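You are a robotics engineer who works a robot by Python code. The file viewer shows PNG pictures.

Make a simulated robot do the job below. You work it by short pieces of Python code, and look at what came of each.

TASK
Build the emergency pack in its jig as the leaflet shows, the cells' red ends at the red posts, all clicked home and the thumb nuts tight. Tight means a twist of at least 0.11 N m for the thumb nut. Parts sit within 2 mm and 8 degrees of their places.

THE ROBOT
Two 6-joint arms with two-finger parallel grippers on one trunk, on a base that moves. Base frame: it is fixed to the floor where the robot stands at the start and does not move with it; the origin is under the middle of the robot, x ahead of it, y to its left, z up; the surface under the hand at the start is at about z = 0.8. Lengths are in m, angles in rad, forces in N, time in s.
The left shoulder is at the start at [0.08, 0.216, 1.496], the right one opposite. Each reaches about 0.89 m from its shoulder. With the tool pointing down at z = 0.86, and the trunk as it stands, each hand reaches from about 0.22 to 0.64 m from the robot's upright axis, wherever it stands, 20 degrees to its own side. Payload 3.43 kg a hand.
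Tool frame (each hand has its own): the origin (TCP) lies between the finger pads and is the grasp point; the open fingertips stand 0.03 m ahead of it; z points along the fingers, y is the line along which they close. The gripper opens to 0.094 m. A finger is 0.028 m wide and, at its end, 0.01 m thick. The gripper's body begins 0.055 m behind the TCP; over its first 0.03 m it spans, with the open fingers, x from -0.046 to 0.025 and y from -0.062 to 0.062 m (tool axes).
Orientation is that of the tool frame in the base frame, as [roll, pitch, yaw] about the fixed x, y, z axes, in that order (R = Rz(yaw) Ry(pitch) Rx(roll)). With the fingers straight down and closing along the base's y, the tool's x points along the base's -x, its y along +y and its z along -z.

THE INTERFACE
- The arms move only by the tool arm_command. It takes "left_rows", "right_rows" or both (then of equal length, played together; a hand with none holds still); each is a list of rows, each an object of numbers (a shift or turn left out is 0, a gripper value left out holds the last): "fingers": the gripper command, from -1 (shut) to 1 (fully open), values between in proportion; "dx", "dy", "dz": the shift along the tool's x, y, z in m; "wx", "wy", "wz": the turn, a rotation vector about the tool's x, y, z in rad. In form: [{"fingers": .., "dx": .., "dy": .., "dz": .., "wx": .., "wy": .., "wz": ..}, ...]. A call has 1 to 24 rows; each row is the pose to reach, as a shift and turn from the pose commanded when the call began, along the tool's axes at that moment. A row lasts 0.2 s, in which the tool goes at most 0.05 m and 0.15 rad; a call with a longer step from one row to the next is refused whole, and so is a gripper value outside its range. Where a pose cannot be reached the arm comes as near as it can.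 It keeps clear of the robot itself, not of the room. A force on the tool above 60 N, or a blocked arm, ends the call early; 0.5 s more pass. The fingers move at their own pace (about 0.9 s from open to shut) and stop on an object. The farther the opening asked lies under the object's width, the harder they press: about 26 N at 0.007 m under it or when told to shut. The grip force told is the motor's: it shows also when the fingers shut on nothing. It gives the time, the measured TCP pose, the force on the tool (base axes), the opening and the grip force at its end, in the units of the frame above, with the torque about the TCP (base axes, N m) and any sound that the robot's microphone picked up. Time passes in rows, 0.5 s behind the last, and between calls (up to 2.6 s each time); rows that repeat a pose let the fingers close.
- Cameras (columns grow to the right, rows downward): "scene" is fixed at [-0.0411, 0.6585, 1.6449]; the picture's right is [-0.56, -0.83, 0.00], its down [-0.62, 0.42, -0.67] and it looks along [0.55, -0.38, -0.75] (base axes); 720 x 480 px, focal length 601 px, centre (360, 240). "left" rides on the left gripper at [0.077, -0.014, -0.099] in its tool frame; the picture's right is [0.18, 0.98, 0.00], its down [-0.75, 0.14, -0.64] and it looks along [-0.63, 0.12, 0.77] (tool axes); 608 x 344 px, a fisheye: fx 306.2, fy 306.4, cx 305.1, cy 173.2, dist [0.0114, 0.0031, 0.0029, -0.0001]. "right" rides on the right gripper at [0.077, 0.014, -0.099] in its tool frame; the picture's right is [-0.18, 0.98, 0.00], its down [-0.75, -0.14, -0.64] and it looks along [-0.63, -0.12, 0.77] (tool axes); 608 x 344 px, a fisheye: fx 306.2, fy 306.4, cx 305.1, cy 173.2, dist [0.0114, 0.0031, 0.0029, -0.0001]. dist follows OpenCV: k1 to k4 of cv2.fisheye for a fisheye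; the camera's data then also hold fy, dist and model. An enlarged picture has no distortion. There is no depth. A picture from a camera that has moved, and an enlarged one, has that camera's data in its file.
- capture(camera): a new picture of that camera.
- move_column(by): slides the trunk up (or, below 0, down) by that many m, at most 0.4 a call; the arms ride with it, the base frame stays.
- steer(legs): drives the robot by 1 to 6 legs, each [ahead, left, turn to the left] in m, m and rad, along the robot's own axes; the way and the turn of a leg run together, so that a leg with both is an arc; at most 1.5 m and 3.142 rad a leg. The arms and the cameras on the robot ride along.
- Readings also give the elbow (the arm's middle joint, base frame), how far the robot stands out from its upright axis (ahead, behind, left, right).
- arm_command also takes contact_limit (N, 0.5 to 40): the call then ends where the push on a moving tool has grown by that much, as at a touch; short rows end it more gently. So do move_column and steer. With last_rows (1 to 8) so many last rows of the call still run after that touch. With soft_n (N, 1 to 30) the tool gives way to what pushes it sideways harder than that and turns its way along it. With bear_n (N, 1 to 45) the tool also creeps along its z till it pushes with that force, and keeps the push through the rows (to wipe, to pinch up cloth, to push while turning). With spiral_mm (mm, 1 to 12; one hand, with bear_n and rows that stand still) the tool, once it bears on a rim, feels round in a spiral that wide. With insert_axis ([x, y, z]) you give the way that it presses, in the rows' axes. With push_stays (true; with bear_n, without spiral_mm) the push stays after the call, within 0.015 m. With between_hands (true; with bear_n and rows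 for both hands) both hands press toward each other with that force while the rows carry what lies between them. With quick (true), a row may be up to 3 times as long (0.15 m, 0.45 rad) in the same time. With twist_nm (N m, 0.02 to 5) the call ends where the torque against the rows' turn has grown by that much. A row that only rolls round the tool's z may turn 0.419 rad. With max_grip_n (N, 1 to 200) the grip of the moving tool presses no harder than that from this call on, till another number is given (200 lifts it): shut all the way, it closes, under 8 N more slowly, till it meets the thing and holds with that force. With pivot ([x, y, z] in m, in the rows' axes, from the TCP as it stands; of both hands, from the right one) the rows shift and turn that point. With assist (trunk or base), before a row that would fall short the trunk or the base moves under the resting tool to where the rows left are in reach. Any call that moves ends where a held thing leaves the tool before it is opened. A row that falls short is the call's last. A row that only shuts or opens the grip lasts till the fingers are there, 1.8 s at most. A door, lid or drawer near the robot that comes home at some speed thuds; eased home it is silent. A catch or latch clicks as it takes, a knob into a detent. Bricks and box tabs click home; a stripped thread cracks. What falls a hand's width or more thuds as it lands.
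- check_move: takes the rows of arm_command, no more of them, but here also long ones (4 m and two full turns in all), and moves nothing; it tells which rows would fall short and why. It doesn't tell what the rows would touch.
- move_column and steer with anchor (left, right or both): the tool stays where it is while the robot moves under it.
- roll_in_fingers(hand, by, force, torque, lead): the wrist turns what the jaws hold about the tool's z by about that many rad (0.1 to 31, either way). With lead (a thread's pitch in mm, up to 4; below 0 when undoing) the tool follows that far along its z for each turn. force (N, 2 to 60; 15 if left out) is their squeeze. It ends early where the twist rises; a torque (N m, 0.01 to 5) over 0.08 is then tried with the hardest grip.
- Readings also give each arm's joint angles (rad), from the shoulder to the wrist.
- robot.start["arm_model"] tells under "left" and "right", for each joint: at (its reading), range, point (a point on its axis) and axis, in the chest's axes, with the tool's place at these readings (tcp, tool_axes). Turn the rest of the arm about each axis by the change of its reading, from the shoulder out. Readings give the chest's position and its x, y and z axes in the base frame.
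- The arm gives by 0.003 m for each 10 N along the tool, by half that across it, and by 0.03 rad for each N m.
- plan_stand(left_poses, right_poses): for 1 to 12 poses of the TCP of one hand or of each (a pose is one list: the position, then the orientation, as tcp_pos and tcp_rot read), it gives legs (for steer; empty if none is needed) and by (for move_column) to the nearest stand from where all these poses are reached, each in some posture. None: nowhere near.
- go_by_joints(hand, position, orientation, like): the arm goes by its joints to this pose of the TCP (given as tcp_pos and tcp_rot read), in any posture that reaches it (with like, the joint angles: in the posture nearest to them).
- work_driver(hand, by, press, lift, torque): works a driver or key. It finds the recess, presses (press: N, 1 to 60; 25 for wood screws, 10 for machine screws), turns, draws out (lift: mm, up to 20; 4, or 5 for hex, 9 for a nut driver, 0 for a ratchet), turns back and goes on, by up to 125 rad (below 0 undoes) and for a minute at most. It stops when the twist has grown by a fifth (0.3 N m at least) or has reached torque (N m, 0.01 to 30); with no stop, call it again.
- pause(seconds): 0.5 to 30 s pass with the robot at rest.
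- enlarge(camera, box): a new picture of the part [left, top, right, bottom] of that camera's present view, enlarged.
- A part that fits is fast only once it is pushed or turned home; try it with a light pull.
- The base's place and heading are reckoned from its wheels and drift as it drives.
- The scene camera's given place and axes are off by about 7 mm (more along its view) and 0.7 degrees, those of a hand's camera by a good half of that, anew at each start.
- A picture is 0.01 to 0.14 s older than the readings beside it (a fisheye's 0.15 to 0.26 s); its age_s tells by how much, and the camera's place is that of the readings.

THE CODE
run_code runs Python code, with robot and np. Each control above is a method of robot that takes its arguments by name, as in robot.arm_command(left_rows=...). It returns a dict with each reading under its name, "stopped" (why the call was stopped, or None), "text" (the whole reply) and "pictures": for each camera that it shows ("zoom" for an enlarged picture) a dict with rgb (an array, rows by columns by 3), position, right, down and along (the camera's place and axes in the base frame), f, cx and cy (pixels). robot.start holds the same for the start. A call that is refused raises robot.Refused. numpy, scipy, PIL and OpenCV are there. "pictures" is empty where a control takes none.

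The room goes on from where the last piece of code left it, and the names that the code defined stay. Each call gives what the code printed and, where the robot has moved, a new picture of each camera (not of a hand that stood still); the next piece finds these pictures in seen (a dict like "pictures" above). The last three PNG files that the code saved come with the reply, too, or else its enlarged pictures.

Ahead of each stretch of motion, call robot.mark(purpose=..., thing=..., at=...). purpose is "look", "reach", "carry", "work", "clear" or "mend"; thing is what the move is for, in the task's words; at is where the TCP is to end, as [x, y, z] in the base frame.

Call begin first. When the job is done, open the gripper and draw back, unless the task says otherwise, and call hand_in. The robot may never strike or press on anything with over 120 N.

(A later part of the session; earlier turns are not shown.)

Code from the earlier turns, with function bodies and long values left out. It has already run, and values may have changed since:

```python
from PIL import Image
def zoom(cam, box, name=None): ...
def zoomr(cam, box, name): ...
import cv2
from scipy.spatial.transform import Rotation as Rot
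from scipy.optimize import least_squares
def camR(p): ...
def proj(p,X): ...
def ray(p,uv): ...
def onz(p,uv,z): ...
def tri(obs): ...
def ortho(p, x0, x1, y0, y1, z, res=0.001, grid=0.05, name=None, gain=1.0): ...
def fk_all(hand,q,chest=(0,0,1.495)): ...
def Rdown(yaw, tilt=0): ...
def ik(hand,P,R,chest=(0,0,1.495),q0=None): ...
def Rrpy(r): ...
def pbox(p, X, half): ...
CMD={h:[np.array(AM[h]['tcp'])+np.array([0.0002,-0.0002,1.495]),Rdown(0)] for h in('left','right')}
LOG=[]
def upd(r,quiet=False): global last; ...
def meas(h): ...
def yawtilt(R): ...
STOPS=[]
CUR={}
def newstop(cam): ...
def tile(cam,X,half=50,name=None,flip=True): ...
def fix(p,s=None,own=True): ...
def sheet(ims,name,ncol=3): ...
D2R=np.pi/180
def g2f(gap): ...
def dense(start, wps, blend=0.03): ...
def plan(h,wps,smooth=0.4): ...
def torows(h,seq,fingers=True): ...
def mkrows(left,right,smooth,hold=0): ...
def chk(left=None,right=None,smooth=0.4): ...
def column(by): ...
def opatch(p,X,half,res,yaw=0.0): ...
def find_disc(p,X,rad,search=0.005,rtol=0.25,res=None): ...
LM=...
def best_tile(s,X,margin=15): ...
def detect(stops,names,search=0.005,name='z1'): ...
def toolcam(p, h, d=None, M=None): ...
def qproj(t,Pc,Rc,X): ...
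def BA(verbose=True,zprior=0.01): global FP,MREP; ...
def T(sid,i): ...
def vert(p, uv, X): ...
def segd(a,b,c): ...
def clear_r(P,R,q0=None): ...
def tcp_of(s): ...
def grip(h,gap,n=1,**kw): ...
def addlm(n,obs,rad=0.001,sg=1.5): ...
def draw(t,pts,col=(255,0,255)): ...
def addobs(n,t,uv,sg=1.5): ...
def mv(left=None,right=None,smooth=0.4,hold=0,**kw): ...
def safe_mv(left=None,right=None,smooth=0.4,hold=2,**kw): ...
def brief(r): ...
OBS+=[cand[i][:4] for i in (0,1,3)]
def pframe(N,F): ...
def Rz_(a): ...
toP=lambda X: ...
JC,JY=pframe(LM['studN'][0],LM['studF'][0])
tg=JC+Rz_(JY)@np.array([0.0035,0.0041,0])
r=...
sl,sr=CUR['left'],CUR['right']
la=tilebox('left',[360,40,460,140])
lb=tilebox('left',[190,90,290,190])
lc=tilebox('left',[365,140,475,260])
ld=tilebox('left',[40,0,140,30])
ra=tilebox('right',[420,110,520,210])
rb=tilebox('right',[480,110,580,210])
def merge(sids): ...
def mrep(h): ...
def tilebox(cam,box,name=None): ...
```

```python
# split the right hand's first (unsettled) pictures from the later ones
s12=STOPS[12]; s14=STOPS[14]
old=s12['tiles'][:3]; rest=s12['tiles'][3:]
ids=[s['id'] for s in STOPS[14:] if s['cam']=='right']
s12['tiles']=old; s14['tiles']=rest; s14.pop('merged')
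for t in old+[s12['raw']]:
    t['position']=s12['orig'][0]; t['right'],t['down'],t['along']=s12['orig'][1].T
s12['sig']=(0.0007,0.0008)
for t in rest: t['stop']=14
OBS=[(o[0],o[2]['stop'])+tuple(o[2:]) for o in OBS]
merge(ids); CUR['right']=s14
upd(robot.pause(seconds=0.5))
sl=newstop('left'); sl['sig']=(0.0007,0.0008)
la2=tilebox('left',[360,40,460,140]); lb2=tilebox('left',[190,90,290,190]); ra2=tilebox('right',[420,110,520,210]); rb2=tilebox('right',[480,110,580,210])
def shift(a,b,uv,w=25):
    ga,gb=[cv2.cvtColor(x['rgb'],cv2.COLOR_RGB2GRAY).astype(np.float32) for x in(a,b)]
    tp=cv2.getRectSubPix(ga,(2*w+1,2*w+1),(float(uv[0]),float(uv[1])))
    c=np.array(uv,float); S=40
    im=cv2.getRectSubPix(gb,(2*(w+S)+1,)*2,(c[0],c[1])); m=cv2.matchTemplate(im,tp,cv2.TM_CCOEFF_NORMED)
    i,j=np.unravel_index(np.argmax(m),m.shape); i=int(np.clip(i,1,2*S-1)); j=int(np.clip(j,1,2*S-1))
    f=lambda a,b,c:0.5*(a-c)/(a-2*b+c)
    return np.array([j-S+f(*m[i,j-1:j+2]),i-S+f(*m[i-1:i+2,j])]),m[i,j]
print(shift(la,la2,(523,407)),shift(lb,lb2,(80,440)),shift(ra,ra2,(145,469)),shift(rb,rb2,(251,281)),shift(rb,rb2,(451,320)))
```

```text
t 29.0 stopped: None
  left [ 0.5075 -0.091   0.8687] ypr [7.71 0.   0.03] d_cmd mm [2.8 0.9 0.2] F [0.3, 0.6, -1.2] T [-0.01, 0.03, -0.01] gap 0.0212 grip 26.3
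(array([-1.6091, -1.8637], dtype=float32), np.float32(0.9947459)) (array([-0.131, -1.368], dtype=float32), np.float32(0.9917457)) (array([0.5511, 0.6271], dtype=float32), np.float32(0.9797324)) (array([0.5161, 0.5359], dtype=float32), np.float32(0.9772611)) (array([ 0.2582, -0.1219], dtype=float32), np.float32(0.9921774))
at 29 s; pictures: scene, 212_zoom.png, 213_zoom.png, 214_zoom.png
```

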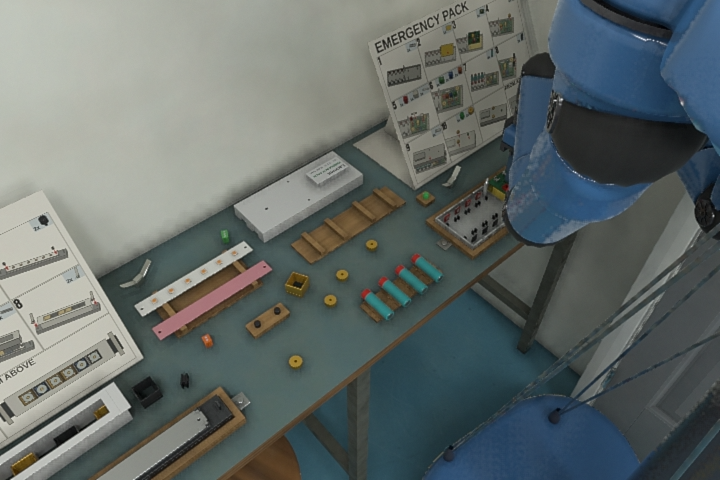

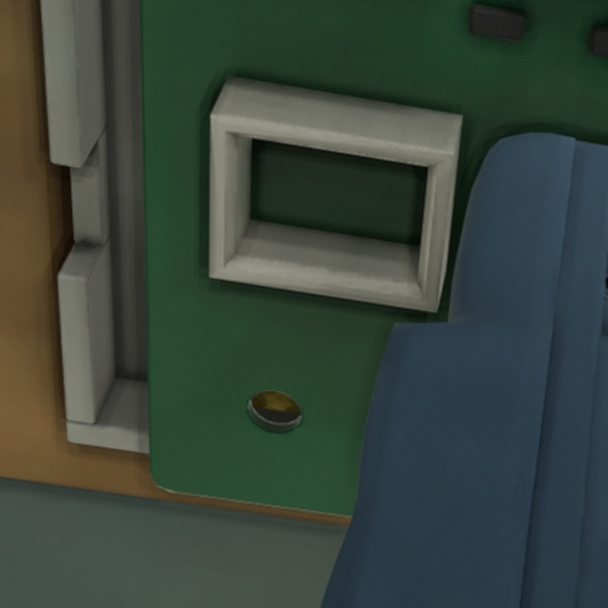

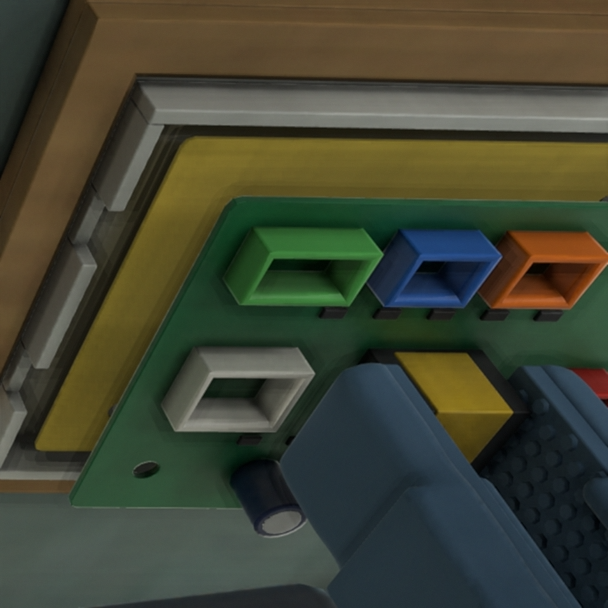

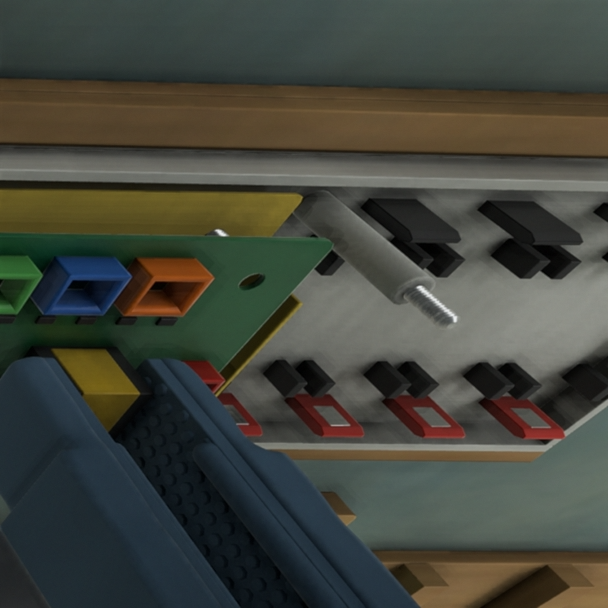

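```python
P0=CMD['left'][0]+[-0.0011,0.0010,0]
r=mv([dict(P=P0-[0,0,0.002],v=0.02),dict(P=P0-[0,0,0.0165],v=0.02)],smooth=0.2,hold=2,contact_limit=5)
sl=newstop('left'); sl['sig']=(0.0007,0.0008)
la=tilebox('left',[360,40,460,140]); lb=tilebox('left',[190,90,290,190]); ra=tilebox('right',[420,110,520,210]); rb=tilebox('right',[480,110,580,210])
sheet([t['rgb'] for t in(la,lb,ra,rb)],'z2',2)
```

```text
t 31.2 stopped: stopped in row 8 (left hand): the force on the tool changed by as much as was asked; the commanded pose now lies on the row's line, as far along as the tool got
  left [ 0.5059 -0.0929  0.853 ] ypr [7.6  0.29 0.09] d_cmd mm [ 2.3 -2.   0. ] F [0.5, -0.8, 0.7] T [-0.01, -0.03, -0.03] gap 0.0212 grip 26.7
at 31 s; pictures: scene, left, z2.png
```

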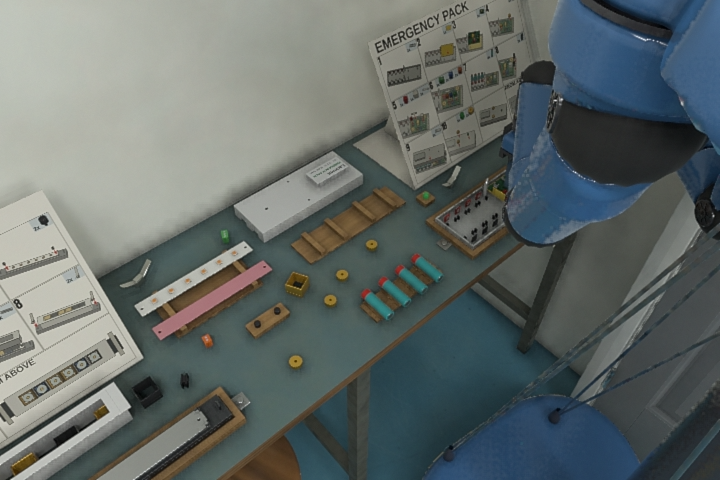

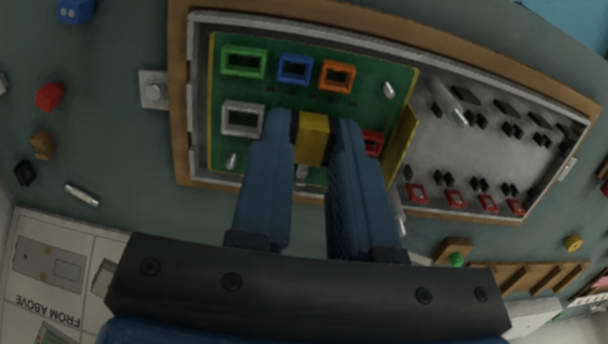

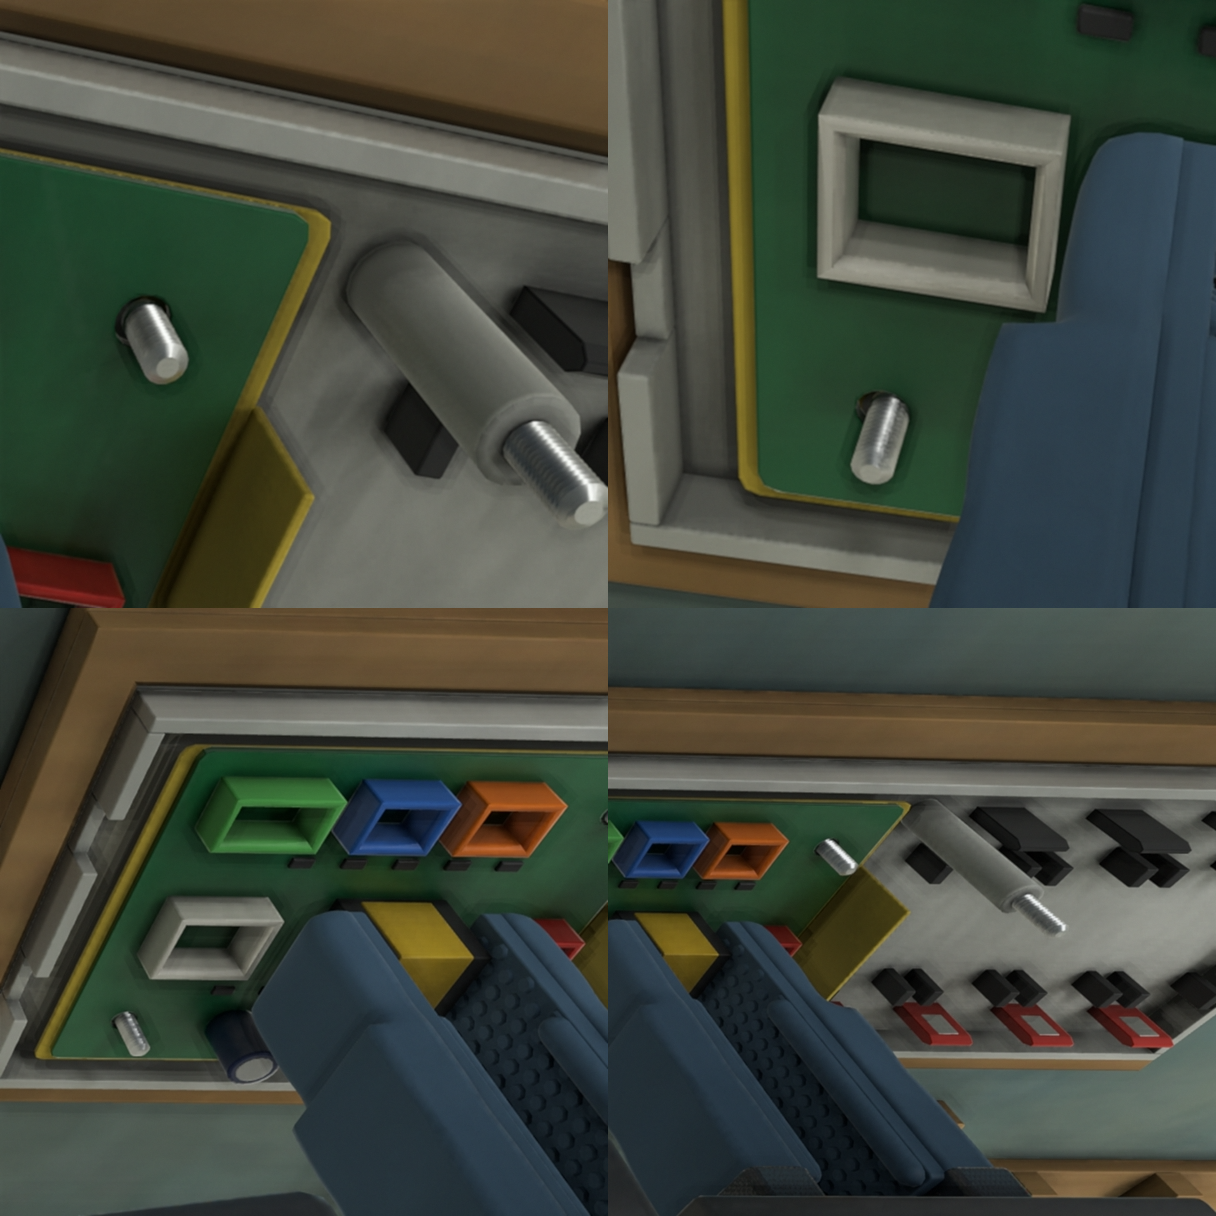

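```python
addobs('studN',la,(168,367),1); addobs('pilN',la,(588,512),1); addobs('studF',lb,(873-608,474),1.2)
lc=tilebox('left',[210,30,320,140]); ld=tilebox('left',[295,40,405,150]); le=tilebox('left',[165,0,275,100]); lf=tilebox('left',[365,140,475,260])
BA(1)
JC,JY=pframe(LM['studN'][0],LM['studF'][0]); JC=JC.copy(); JC[2]=0
toJ=lambda X: np.round(Rz_(JY).T@(np.asarray(X)-JC)*1000,2)
frJ=lambda x,y,z: JC+Rz_(JY)@np.array([x,y,z])/1000
def tj(n,obs):
    X,e=tri([(fix(t),uv) for t,uv in obs]); print(n,toJ(X),[x.tolist() for x in e]); return X
print(JC,JY/D2R,[ (n,toJ(LM[n][0])) for n in('studN','studF','pilN','pilF','soR','soL')])
tj('whiteFR',[(lb,(818-608,278)),(ra,(151,979-608))]); tj('whiteFL',[(lb,(1046-608,311)),(ra,(249,981-608))]); tj('whiteNL',[(lb,(1066-608,152)),(ra,(284,926-608))])
tj('flapTopN',[(la,(311,496)),(rb,(909-608,912-608))]); tj('pilShoulder',[(la,(527,440)),(rb,(1023-608,898-608))])
tj('wallFR',[(lb,(631-608,543)),(STOPS[15]['tiles'][1],(808-608,373))])
tj('holeN',[(la,(143,320)),(rb,(825-608,849-608))])
sheet([t['rgb'] for t in(lc,ld,le,STOPS[19]['tiles'][3],STOPS[19]['tiles'][5],STOPS[13]['tiles'][6])],'z2',3)
```

```text
left delta [-1.83 -6.89  2.25  2.42 -3.8  -0.34] sd [0.27 0.4  0.66 2.62 1.66 1.22]
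right delta [ 1.86 -4.03  1.22 -5.31  2.54 -1.21] sd [0.3  0.41 0.58 2.5  1.71 1.35]
scene delta [0. 0. 0. 0. 0. 0.] sd [ 7.5  7.5  7.5 12.5 12.5 12.5]
finger [13.955  0.869]
left cam in tool [ 80.555  -16.8081 -94.4893]
right cam in tool [ 78.2638  16.6345 -96.5562]
rms 0.881657313226384 big: [('pilN', 14, array([-0.3,  2.6])), ('studN', 15, array([ 2.6, -1.6])), ('pilN', 14, array([-1.3,  2.6])), ('h1c', 14, array([ 1.4, -4.9])), ('tr1', 3, array([-3. , -0.6])), ('tr3', 3, array([ 2.9, -1. ])), ('pipe', 14, array([0.6, 5. ])), ('grnFL', 13, array([-4.5, -0.1])), ('grnFL', 3, array([-3.1, -1.6])), ('finger', 'left', array([-0.9, -4.8])), ('finger', 'left', array([-2.8,  7.1])), ('finger', 'left', array([ 1.5, -3.9])), ('finger', 'right', array([-1.4, -2.6])), ('finger', 'right', array([-1.1, -8.9])), ('finger', 'right', array([1.5, 4. ]))]
[ 0.5024 -0.0959  0.    ] 7.557723443823529 [('studN', array([-28.05,  35.06, 823.42])), ('studF', array([ 28.05, -35.06, 823.06])), ('pilN', array([-33.87,  59.12, 851.31])), ('pilF', array([ 33.71,  58.54, 851.52])), ('soR', array([-28.32, -35.02, 812.92])), ('soL', array([ 27.95,  35.09, 812.71]))]
whiteFR [  8.1  -40.49 822.51] [[-1.3, 3.2], [0.5, -1.5]]
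whiteFL [  7.94 -20.95 822.69] [[-2.1, 4.9], [0.9, -2.2]]
whiteNL [ -7.26 -20.89 822.71] [[-4.9, 10.1], [2.3, -4.4]]
flapTopN [-21.71  48.82 831.45] [[-2.4, 2.6], [1.1, -1.0]]
pilShoulder [-34.54  58.27 841.42] [[0.0, -0.0], [-0.0, 0.0]]
wallFR [ 47.56 -60.23 816.48] [[-0.5, 1.7], [0.4, -1.3]]
holeN [-28.75  33.58 816.4 ] [[-4.5, 5.3], [2.2, -2.0]]
at 31 s; pictures: z2.png
```

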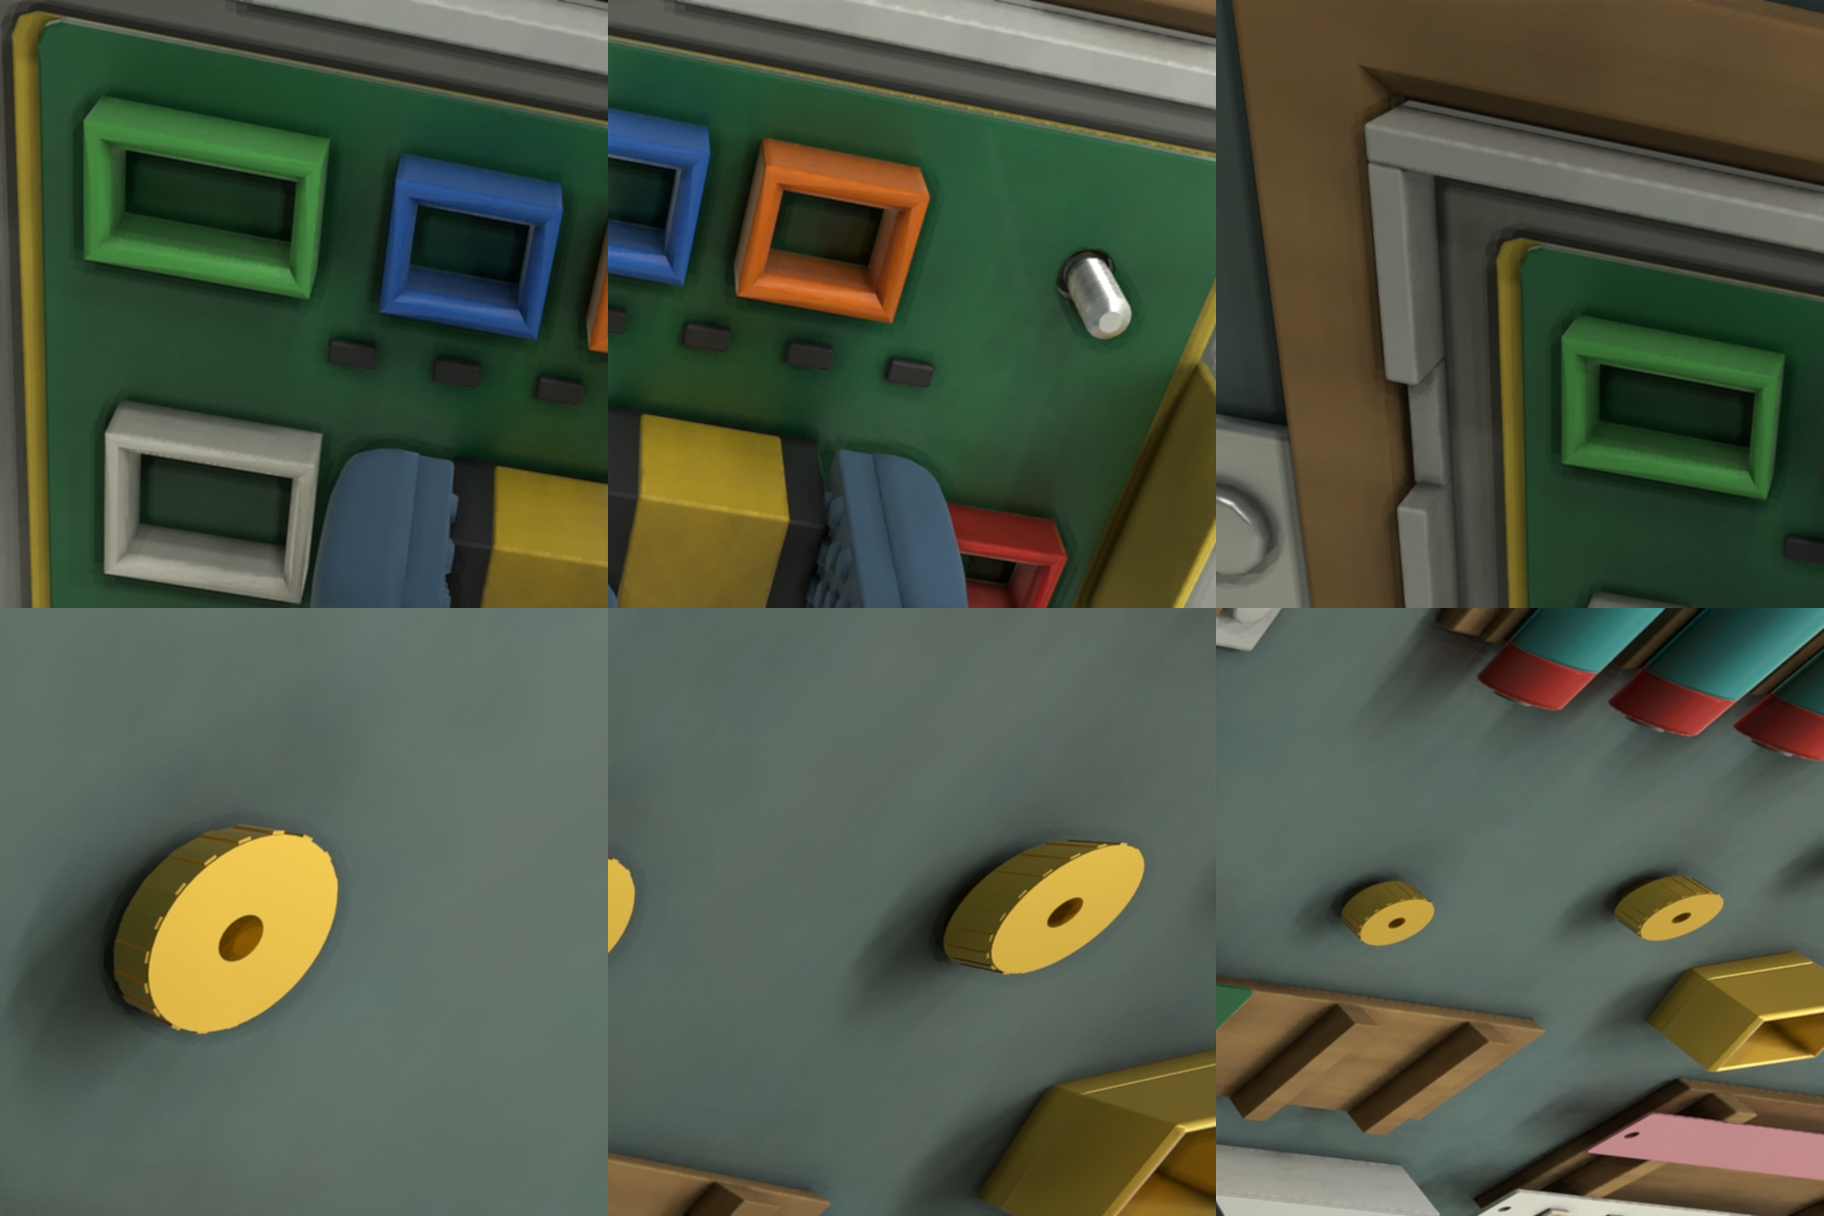

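```python
p=T(19,3); W,Rr,e,im=find_disc(p,LM['nutA'][0],0.0105,0.002); print(W,Rr,e,LM['nutA'][0])
def circ(C,r,n=48):
    a=np.linspace(0,2*np.pi,n+1); return np.asarray(C)+r*np.c_[np.cos(a),np.sin(a),0*a]
def over(t,polys,cols=None,fixd=False):
    im=t['rgb'].copy(); p=t if fixd else fix(t)
    for k,Q in enumerate(polys):
        uv=proj(p,Q); cv2.polylines(im,[np.round(uv*16).astype(np.int32)],False,(cols[k] if cols else (255,0,255)),1,cv2.LINE_AA,4)
    return im
im=over(STOPS[19]['tiles'][3],[circ(W-[0,0,h],Rr) for h in(0,0.008,0.010,0.012)],[(255,0,255),(255,0,0),(0,255,0),(0,0,255)])
Image.fromarray(cv2.resize(im[180:450,80:370],None,fx=3,fy=3,interpolation=cv2.INTER_CUBIC)).save('z1.png')
X,e=tri([(T(19,5),(1065-608,912-608)),(T(13,6),(1681-1216,917-608)),(T(0,0),(407,107))]); print(X,e); LM['nutB'][0]=X
```

```text
[0.5424 0.2307 0.8116] 0.010073388126147527 5.741143066243826e-05 [0.5424 0.2307 0.8116]
[0.5129 0.3144 0.8116] [array([-0.5, -0.9]), array([0.5, 0.2]), array([0.2, 0.3])]
at 31 s; pictures: z1.png
```

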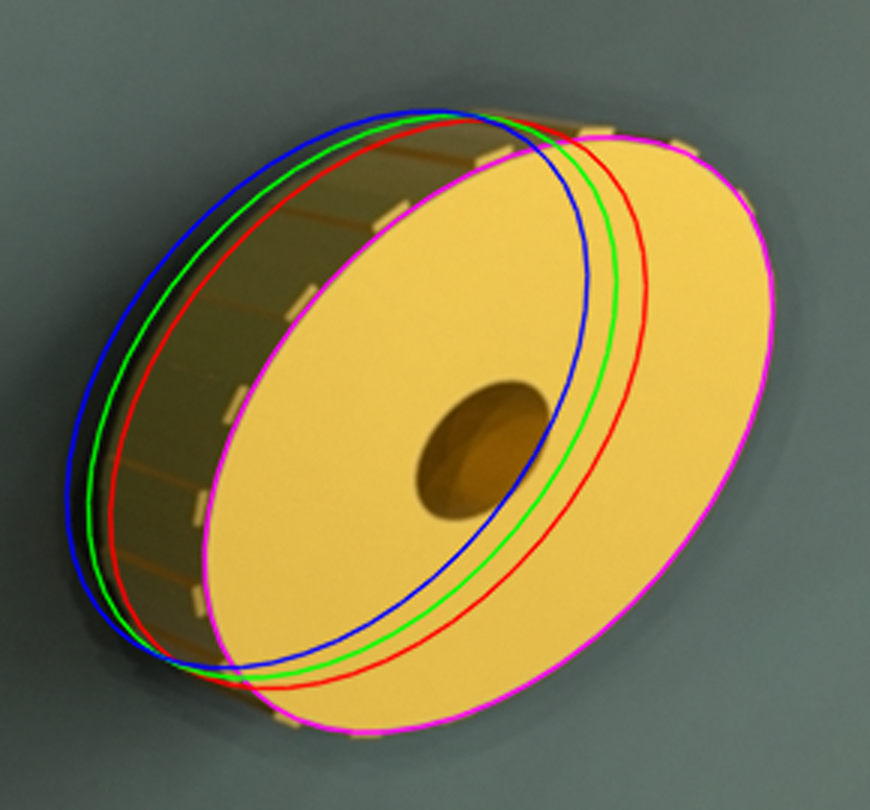

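```python
robot.mark(purpose='clear',thing='circuit board',at=[0.504,-0.091,0.895])
grip('left',0.031)
N=LM['nutA'][0]; off=np.array([-0.0006,-0.0002,0.0008])
YA=JY+(-90+26)*D2R
robot.mark(purpose='reach',thing='thumb nut',at=[N[0],N[1],0.837])
P0=CMD['left'][0]
r=safe_mv([dict(P=(P0[0],P0[1],0.897),v=0.12),dict(P=(N[0]-0.002,N[1]-0.03,0.89),R=Rdown(YA),gap=0.034),dict(P=np.r_[N[:2],0.865]+off,v=0.12),dict(P=np.r_[N[:2],0.8371]+off,v=0.06)])
sl=CUR['left']
la=tilebox('left',[255,65,375,185]); ra=tilebox('right',[420,110,520,210]); rb=tilebox('right',[465,110,565,210])
sheet([t['rgb'] for t in(la,ra,rb)],'z2',3)
def inhand(t,h,Xg,rad,search=0.003):
    # a level disc seen in the tool frame (tool z down), worked out in a flipped frame
    q=toolcam(t,h); F=np.diag([-1.,1,-1]); q=dict(q)
    for k in('position','right','down','along'): q[k]=F@q[k]
    W,Rr,e,im=find_disc(q,F@np.asarray(Xg),rad,search); return F@W,Rr,e
P,R=tcp_of(sl); print(P,R.T@(N-P)); print(inhand(la,'left',R.T@(N-P),0.0024), inhand(la,'left',R.T@(N-P),0.010))
```

```text
t 31.9 stopped: None
  left [ 0.506  -0.0929  0.8526] ypr [7.6  0.29 0.09] d_cmd mm [ 2.4 -2.  -0.4] F [-0.5, 0.2, 0.8] T [-0.04, -0.01, -0.02] gap 0.031 grip 0.0
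t 36.1 stopped: None
  left [0.5433 0.2289 0.838 ] ypr [-56.13   0.23  -0.09] d_cmd mm [ 1.5 -1.6  0.1] F [-0.3, 0.8, 0.4] T [0.0, 0.01, 0.02] gap 0.0339 grip 0.1
[0.5418 0.2307 0.8378] [-0.0005  0.0005  0.0262]
(array([-0.0016,  0.0007,  0.0262]), np.float64(0.0024843876923116037), np.float64(8.211274458714666e-05)) (array([0.0028, 0.0038, 0.0262]), np.float64(0.012820012244365632), np.float64(0.0006188822476450853))
at 36 s; pictures: scene, left, z2.png
```

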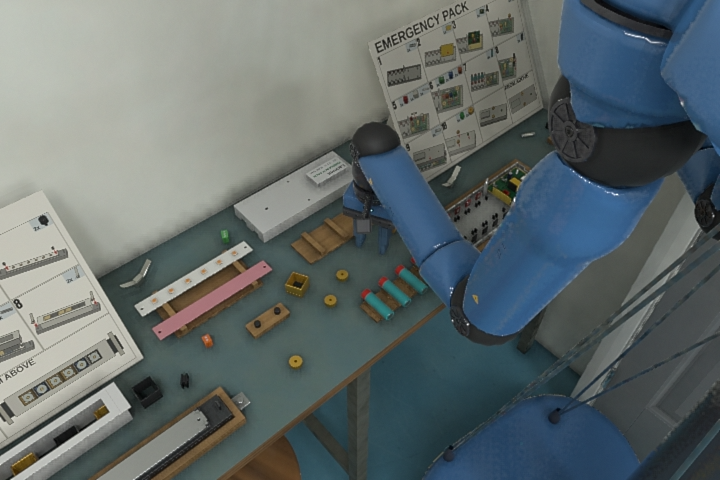

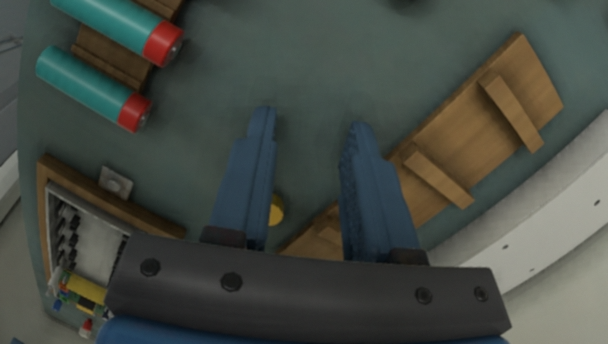

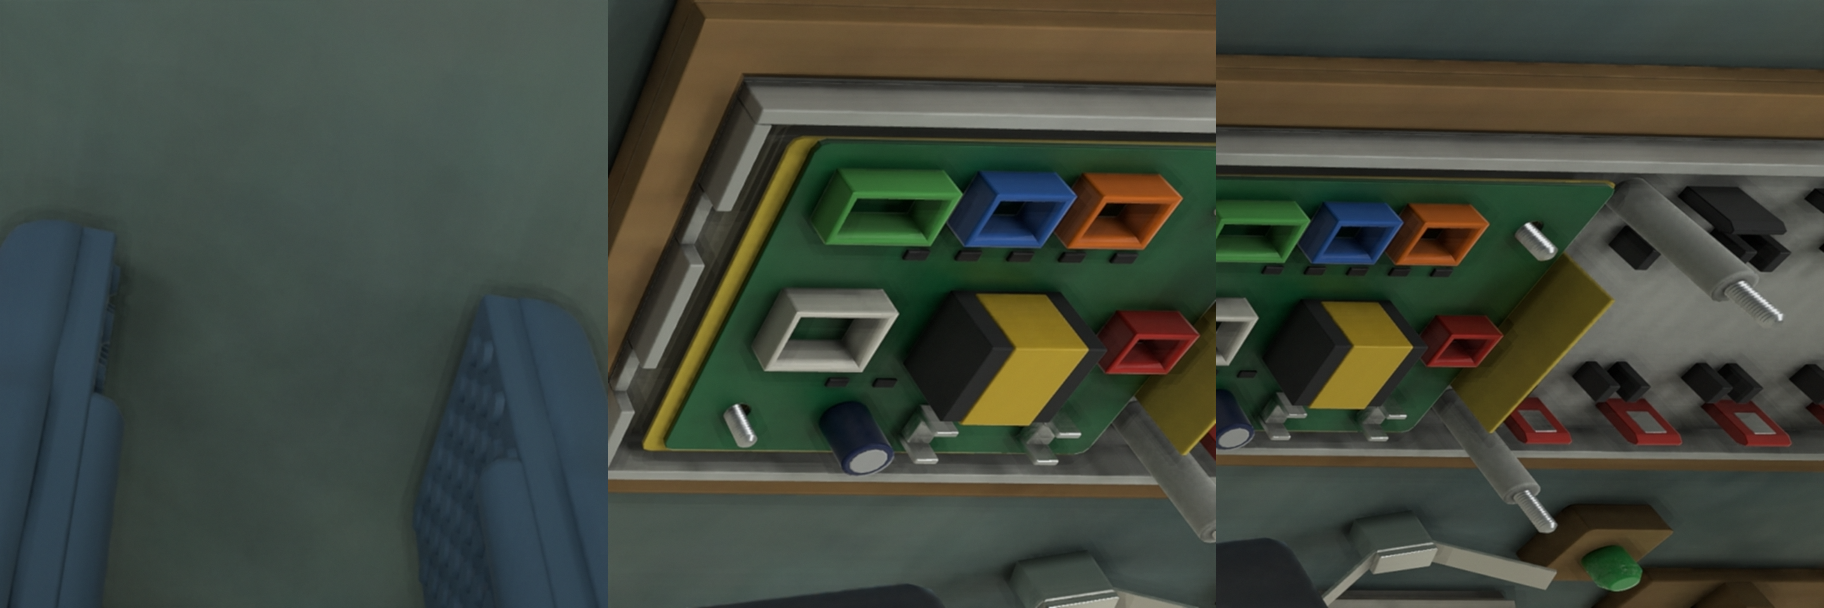

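```python
newstop('scene')
a=tilebox('scene',[330,200,420,280],'z1'); b=tilebox('left',[220,150,330,260],'z2'); c=tilebox('left',[0,0,608,344],'z3')
print(onz(fix(sl['raw'],sl),(272,208),0.8116)); print(LOG[-1]['text'])
```

```text
[0.5572 0.1845 0.8116]
t: 36.1
left_tcp_pos: [0.5433, 0.2289, 0.838]
left_tcp_rot: [-3.14, -0.004, 2.162]
left_force: [-0.3, 0.8, 0.4]
left_mean force: [-0.04, -0.09, -0.05]
left_torque: [0.0, 0.01, 0.02]
left_finger_gap: 0.0339
left_gripper_force: 0.1
left_joint angles: [-0.134, 0.117, 0.0, 1.658, -0.002, -1.778, -0.85]
left_elbow: [0.2243, 0.2682, 1.0159]
right_tcp_pos: [0.4439, -0.2852, 0.9144]
right_tcp_rot: [3.141, 0.086, -2.794]
right_force: [-0.2, 0.3, 0.6]
right_mean force: [0.05, -0.41, 0.08]
right_torque: [0.02, 0.0, 0.02]
right_finger_gap: 0.0302
right_gripper_force: 0.1
right_joint angles: [0.469, -0.068, 0.0, 2.115, 0.068, -1.988, -0.787]
right_elbow: [0.1604, -0.1521, 1.0069]
left joints allow a turn about the tool's z of: [2.094, -3.84]
trunk travel left (down, up): [-0.702, 0.138]
robot x, y, heading: [0.0707, 0.0615, -0.0]
stands out: [0.528, 0.381, 0.368, 0.408]
chest position: [0.069, 0.0653, 1.3714]
chest axes: [[1.0, 0.0018, -0.0001], [-0.0018, 1.0, 0.0], [0.0001, 0.0, 1.0]]
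stops so far: 1
at 36 s; pictures: z1.png, z2.png, z3.png
```

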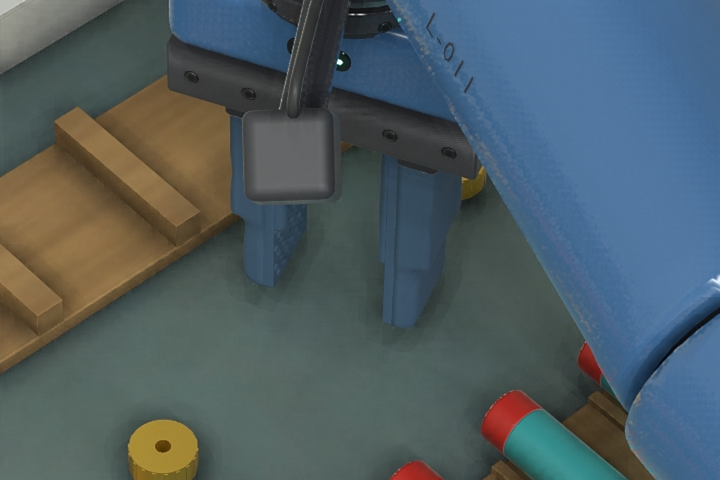

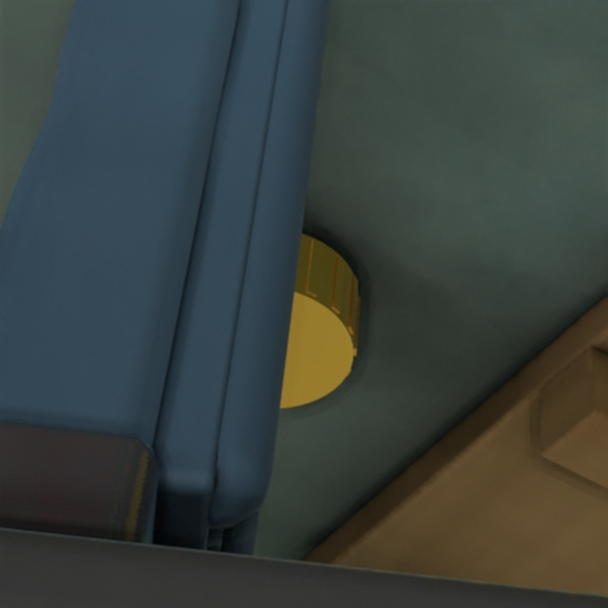

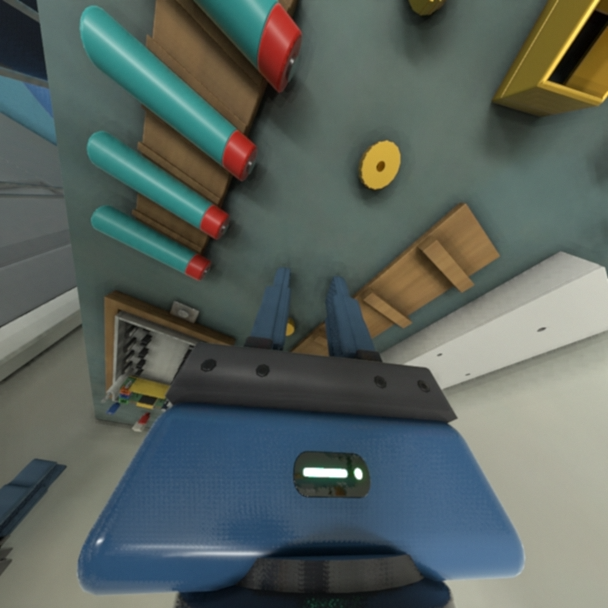

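```python
p=fix(b)
Q=np.array([onz(p,uv,0.8116) for uv in [(294,292),(330,308),(348,332),(354,355),(345,383),(312,403),(282,408)]])
s_=least_squares(lambda c:np.linalg.norm(Q[:,:2]-c,axis=1)-0.01007,[0.553,0.18]); print(s_.x,s_.fun*1000)
print('rail foot',onz(p,(305,560),0.8026),onz(p,(605,296),0.8026))
print('nutB',onz(fix(c),(381,166),0.8116),LM['nutB'][0])
N=np.r_[s_.x,0.8116]
Image.fromarray(over(b,[circ(N,0.01007)])).save('z1.png')
```

```text
[0.5585 0.1772] [-0.1953  0.1094 -0.1351 -0.0414  0.2422  0.0026 -0.2751]
rail foot [0.5945 0.1409 0.8026] [0.5863 0.2033 0.8026]
nutB [0.5129 0.3157 0.8116] [0.5129 0.3144 0.8116]
at 36 s; pictures: z1.png
```

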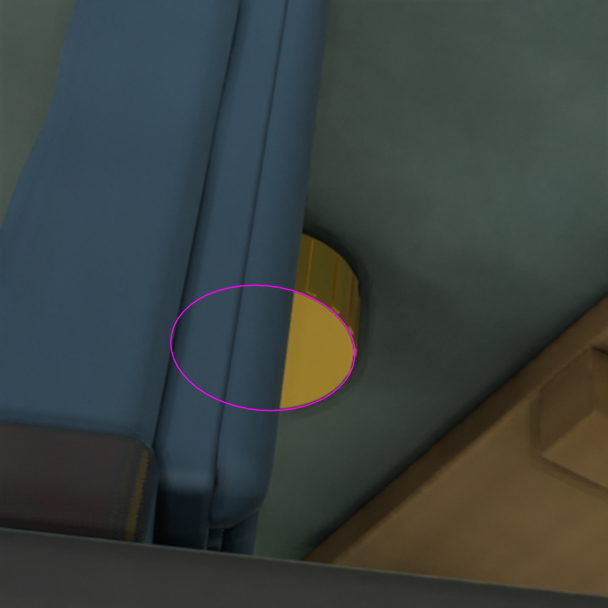

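```python
OBS=[o for o in OBS]; LM['nutA2']=[N.copy(),0.0024]
robot.mark(purpose='mend',thing='thumb nut',at=[N[0],N[1],0.837])
P0=CMD['left'][0]
r=safe_mv([dict(P=(P0[0],P0[1]-0.005,0.855),v=0.08),dict(P=np.r_[N[:2],0.854]+off,v=0.1),dict(P=np.r_[N[:2],0.847]+off,v=0.05)])
sl=CUR['left']
la=tilebox('left',[255,65,375,185],'z2')
P,R=tcp_of(sl); print(P,R.T@(N-P)); W,rr,e=inhand(la,'left',R.T@(N-P),0.0024); print(W,rr,e)
```

```text
t 37.9 stopped: None
  left [0.5603 0.1767 0.8488] ypr [-56.13   0.23  -0.09] d_cmd mm [ 2.4 -0.3  1. ] F [0.2, 0.0, 0.2] T [-0.02, 0.0, -0.03] gap 0.0339 grip 0.1
[0.5593 0.1776 0.8492] [-0.     -0.0009  0.0376]
[-0.0017 -0.001   0.0376] 0.0023684575783259557 1.4543781337259132e-05
at 38 s; pictures: scene, left, z2.png
```

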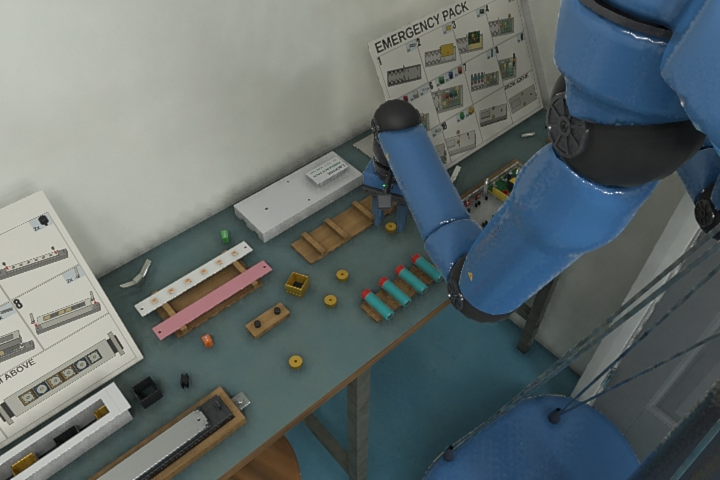

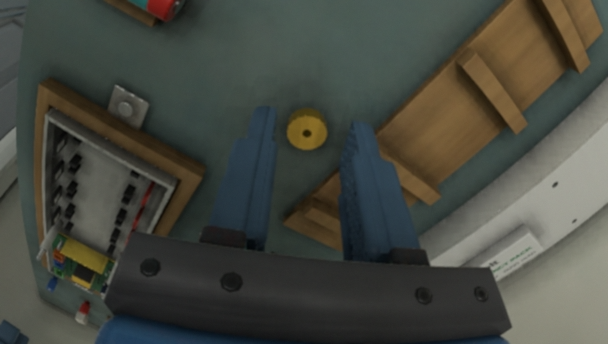

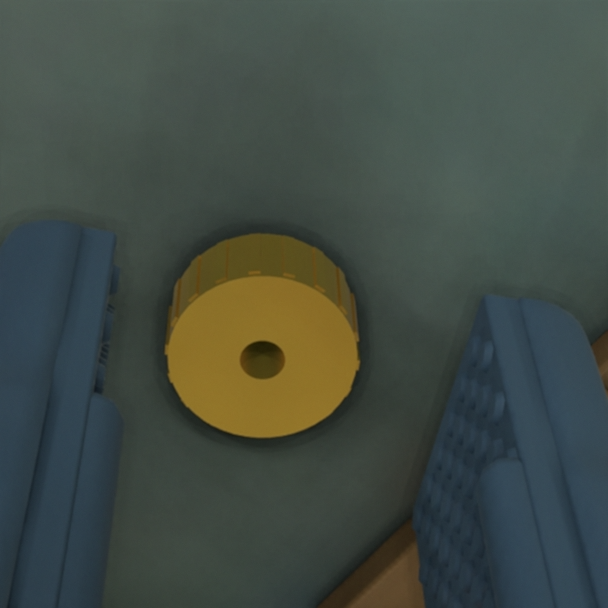

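```python
def nut_inhand(t,h,Xg):
    X=np.array(Xg,float); c=toolcam({},h)['position']
    W,r1,e1=inhand(t,h,X,0.0024); W2,r2,e2=inhand(t,h,W,0.01007,0.001)
    return c+(W-c)*0.01007/r2, r2,e2
X,r2,e2=nut_inhand(la,'left',W); print(X,r2,e2)
X=(X+W)/2
Rc=CMD['left'][1]; d=Rc@(X-np.array([0,0,0.0255])); print(d)
P0=CMD['left'][0]
r=safe_mv([dict(P=P0+[d[0],d[1],-0.004],v=0.03,gap=0.029),dict(P=P0+d,v=0.04)],smooth=0.2,hold=1)
r=grip('left',0)
sl=newstop('left'); sl['sig']=(0.0007,0.0008)
la=tilebox('left',[255,65,375,185],'z2'); print(inhand(la,'left',[0,0,0.0255],0.0024), nut_inhand(la,'left',[0,0,0.0255]))
P,R=tcp_of(sl); print(P,CMD['left'][0])
```

```text
[-0.0018 -0.001   0.0377] 0.010058719526779128 5.593060780074054e-05
[ 0.0001 -0.0021 -0.0121]
t 39.1 stopped: None
  left [0.5585 0.1744 0.8357] ypr [-56.13   0.23  -0.09] d_cmd mm [ 0.5 -0.5  0. ] F [-1.1, -0.6, 0.4] T [0.0, 0.02, -0.01] gap 0.0289 grip 0.1
t 39.9 stopped: None
  left [0.5588 0.1743 0.836 ] ypr [-56.13   0.23  -0.09] d_cmd mm [ 0.8 -0.6  0.3] F [0.6, 0.1, 0.2] T [0.04, 0.03, -0.01] gap 0.0188 grip 25.8
(array([-0.0007,  0.0001,  0.0255]), np.float64(0.0023855766607890783), np.float64(1.8161971170980106e-05)) (array([-0.0007,  0.0001,  0.0255]), np.float64(0.010065971826600578), np.float64(8.32778290279894e-05))
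[0.5578 0.1767 0.8372] [0.558  0.1749 0.8357]
at 40 s; pictures: scene, left, z2.png
```

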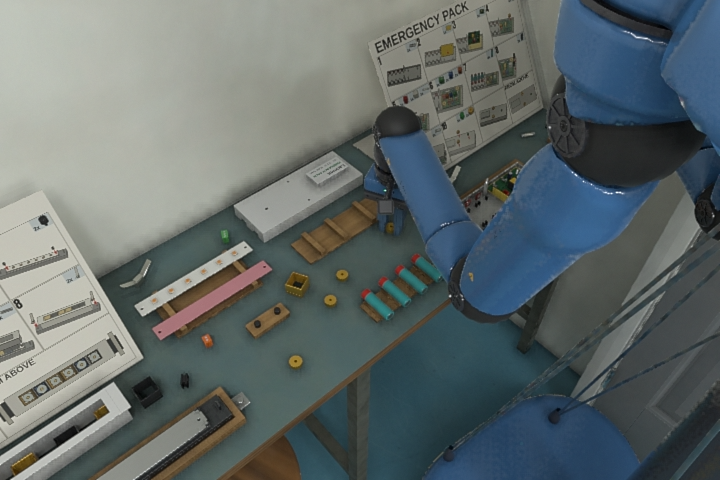

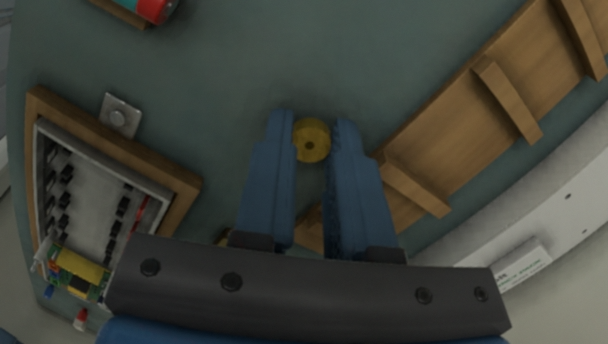

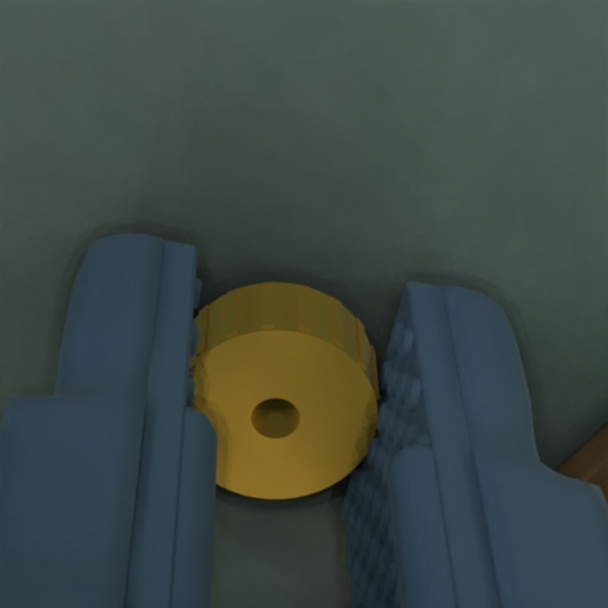

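```python
NUT=np.array([-0.0007,0.0001,0.0255])
OFF={'left':np.array([-0.0005,-0.0005,-0.001]),'right':np.array([0.0007,-0.0006,0.0006])}  # commanded minus actual
SF=LM['studF'][0]; Rn=Rdown(YA)
tg=SF-Rn@(NUT+[0,0,0.009])+OFF['left']
robot.mark(purpose='carry',thing='thumb nut',at=list(np.round(tg,4)))
P0=CMD['left'][0]
r=safe_mv([dict(P=(P0[0],P0[1]-0.01,0.897),v=0.15),dict(P=(tg[0],tg[1]+0.01,0.899)),dict(P=tg+[0,0,0.03],v=0.06),dict(P=tg+[0,0,0.019],v=0.05)])
sl=CUR['left']
la=tilebox('left',[255,55,365,165]); ra=tilebox('right',[410,130,510,230]); lb=tilebox('left',[130,0,400,200])
sheet([t['rgb'] for t in(la,ra,lb)],'z2',3)
```

```text
t 43.4 stopped: None
  left [ 0.5364 -0.1281  0.8763] ypr [-56.13   0.23  -0.09] d_cmd mm [ 2.5 -1.1  0.7] F [0.9, -0.1, 0.1] T [0.0, -0.01, -0.02] gap 0.0188 grip 26.5
at 43 s; pictures: scene, left, z2.png
```

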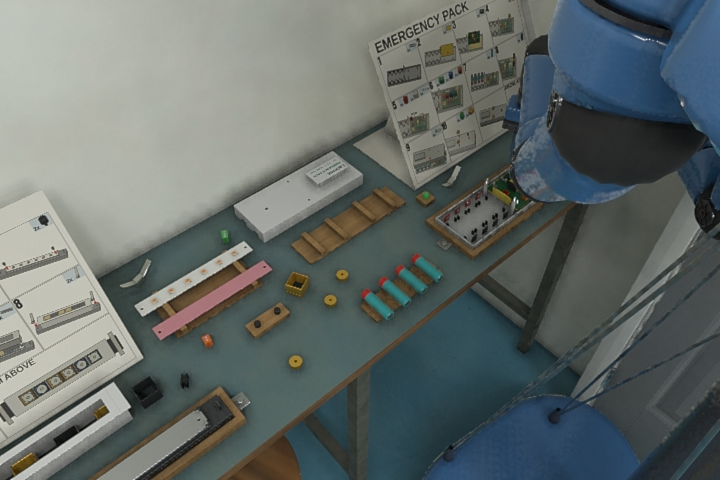

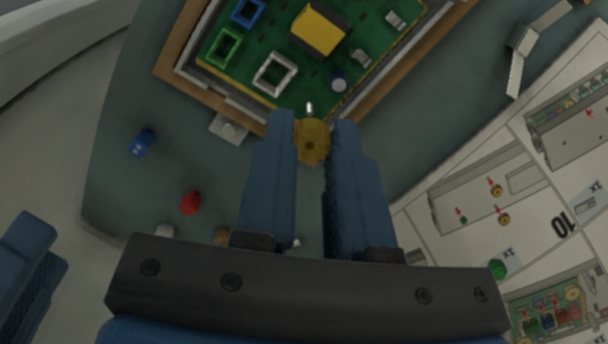

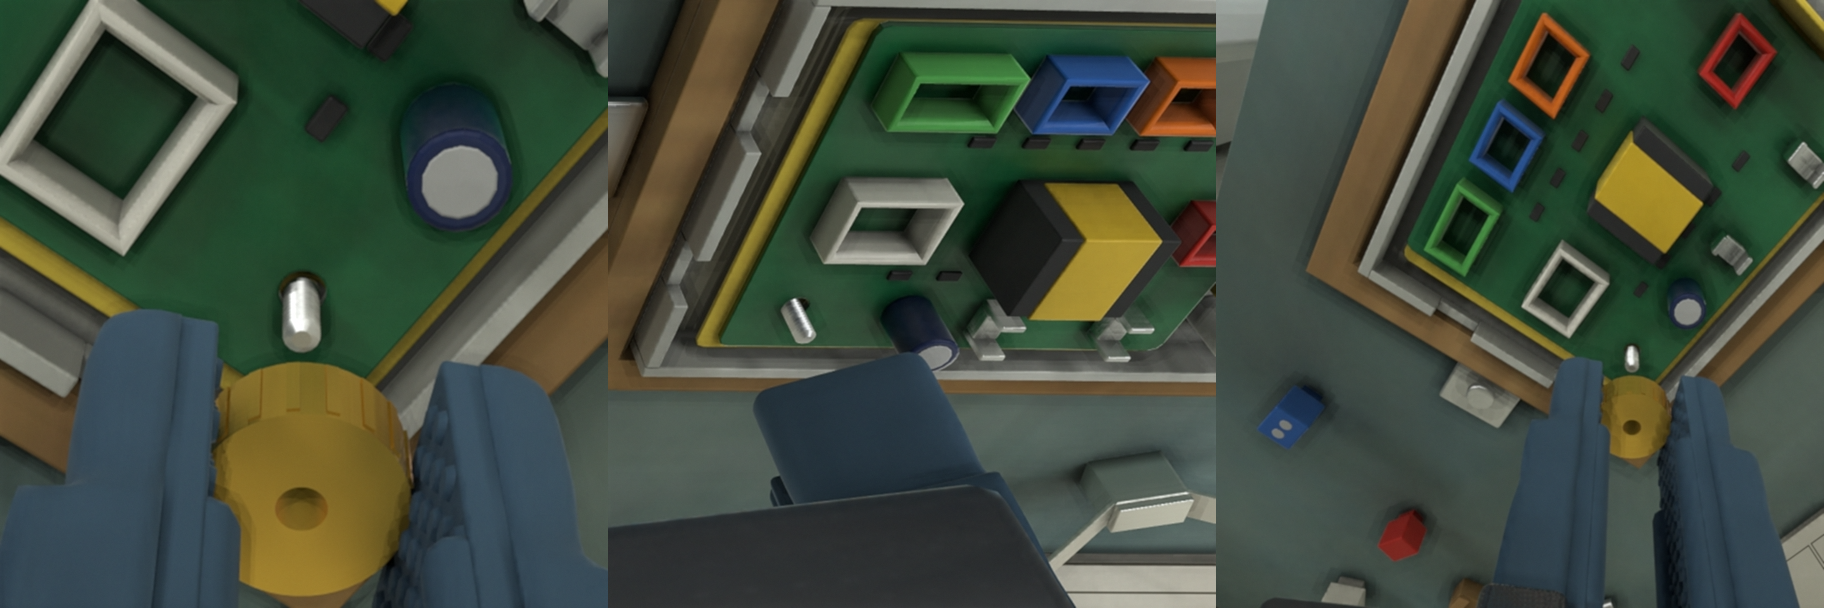

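```python
t1=tilebox('left',[195,0,295,90]); t2=tilebox('left',[335,0,435,60]); t3=tilebox('left',[95,95,195,195]); t4=tilebox('left',[215,0,330,10]); t5=tilebox('left',[165,45,275,155]); t6=tilebox('left',[140,160,240,250])
sheet([t['rgb'] for t in(t1,t2,t3,t4,t5,t6)],'z2',3)
```

```text
at 43 s; pictures: z2.png
```

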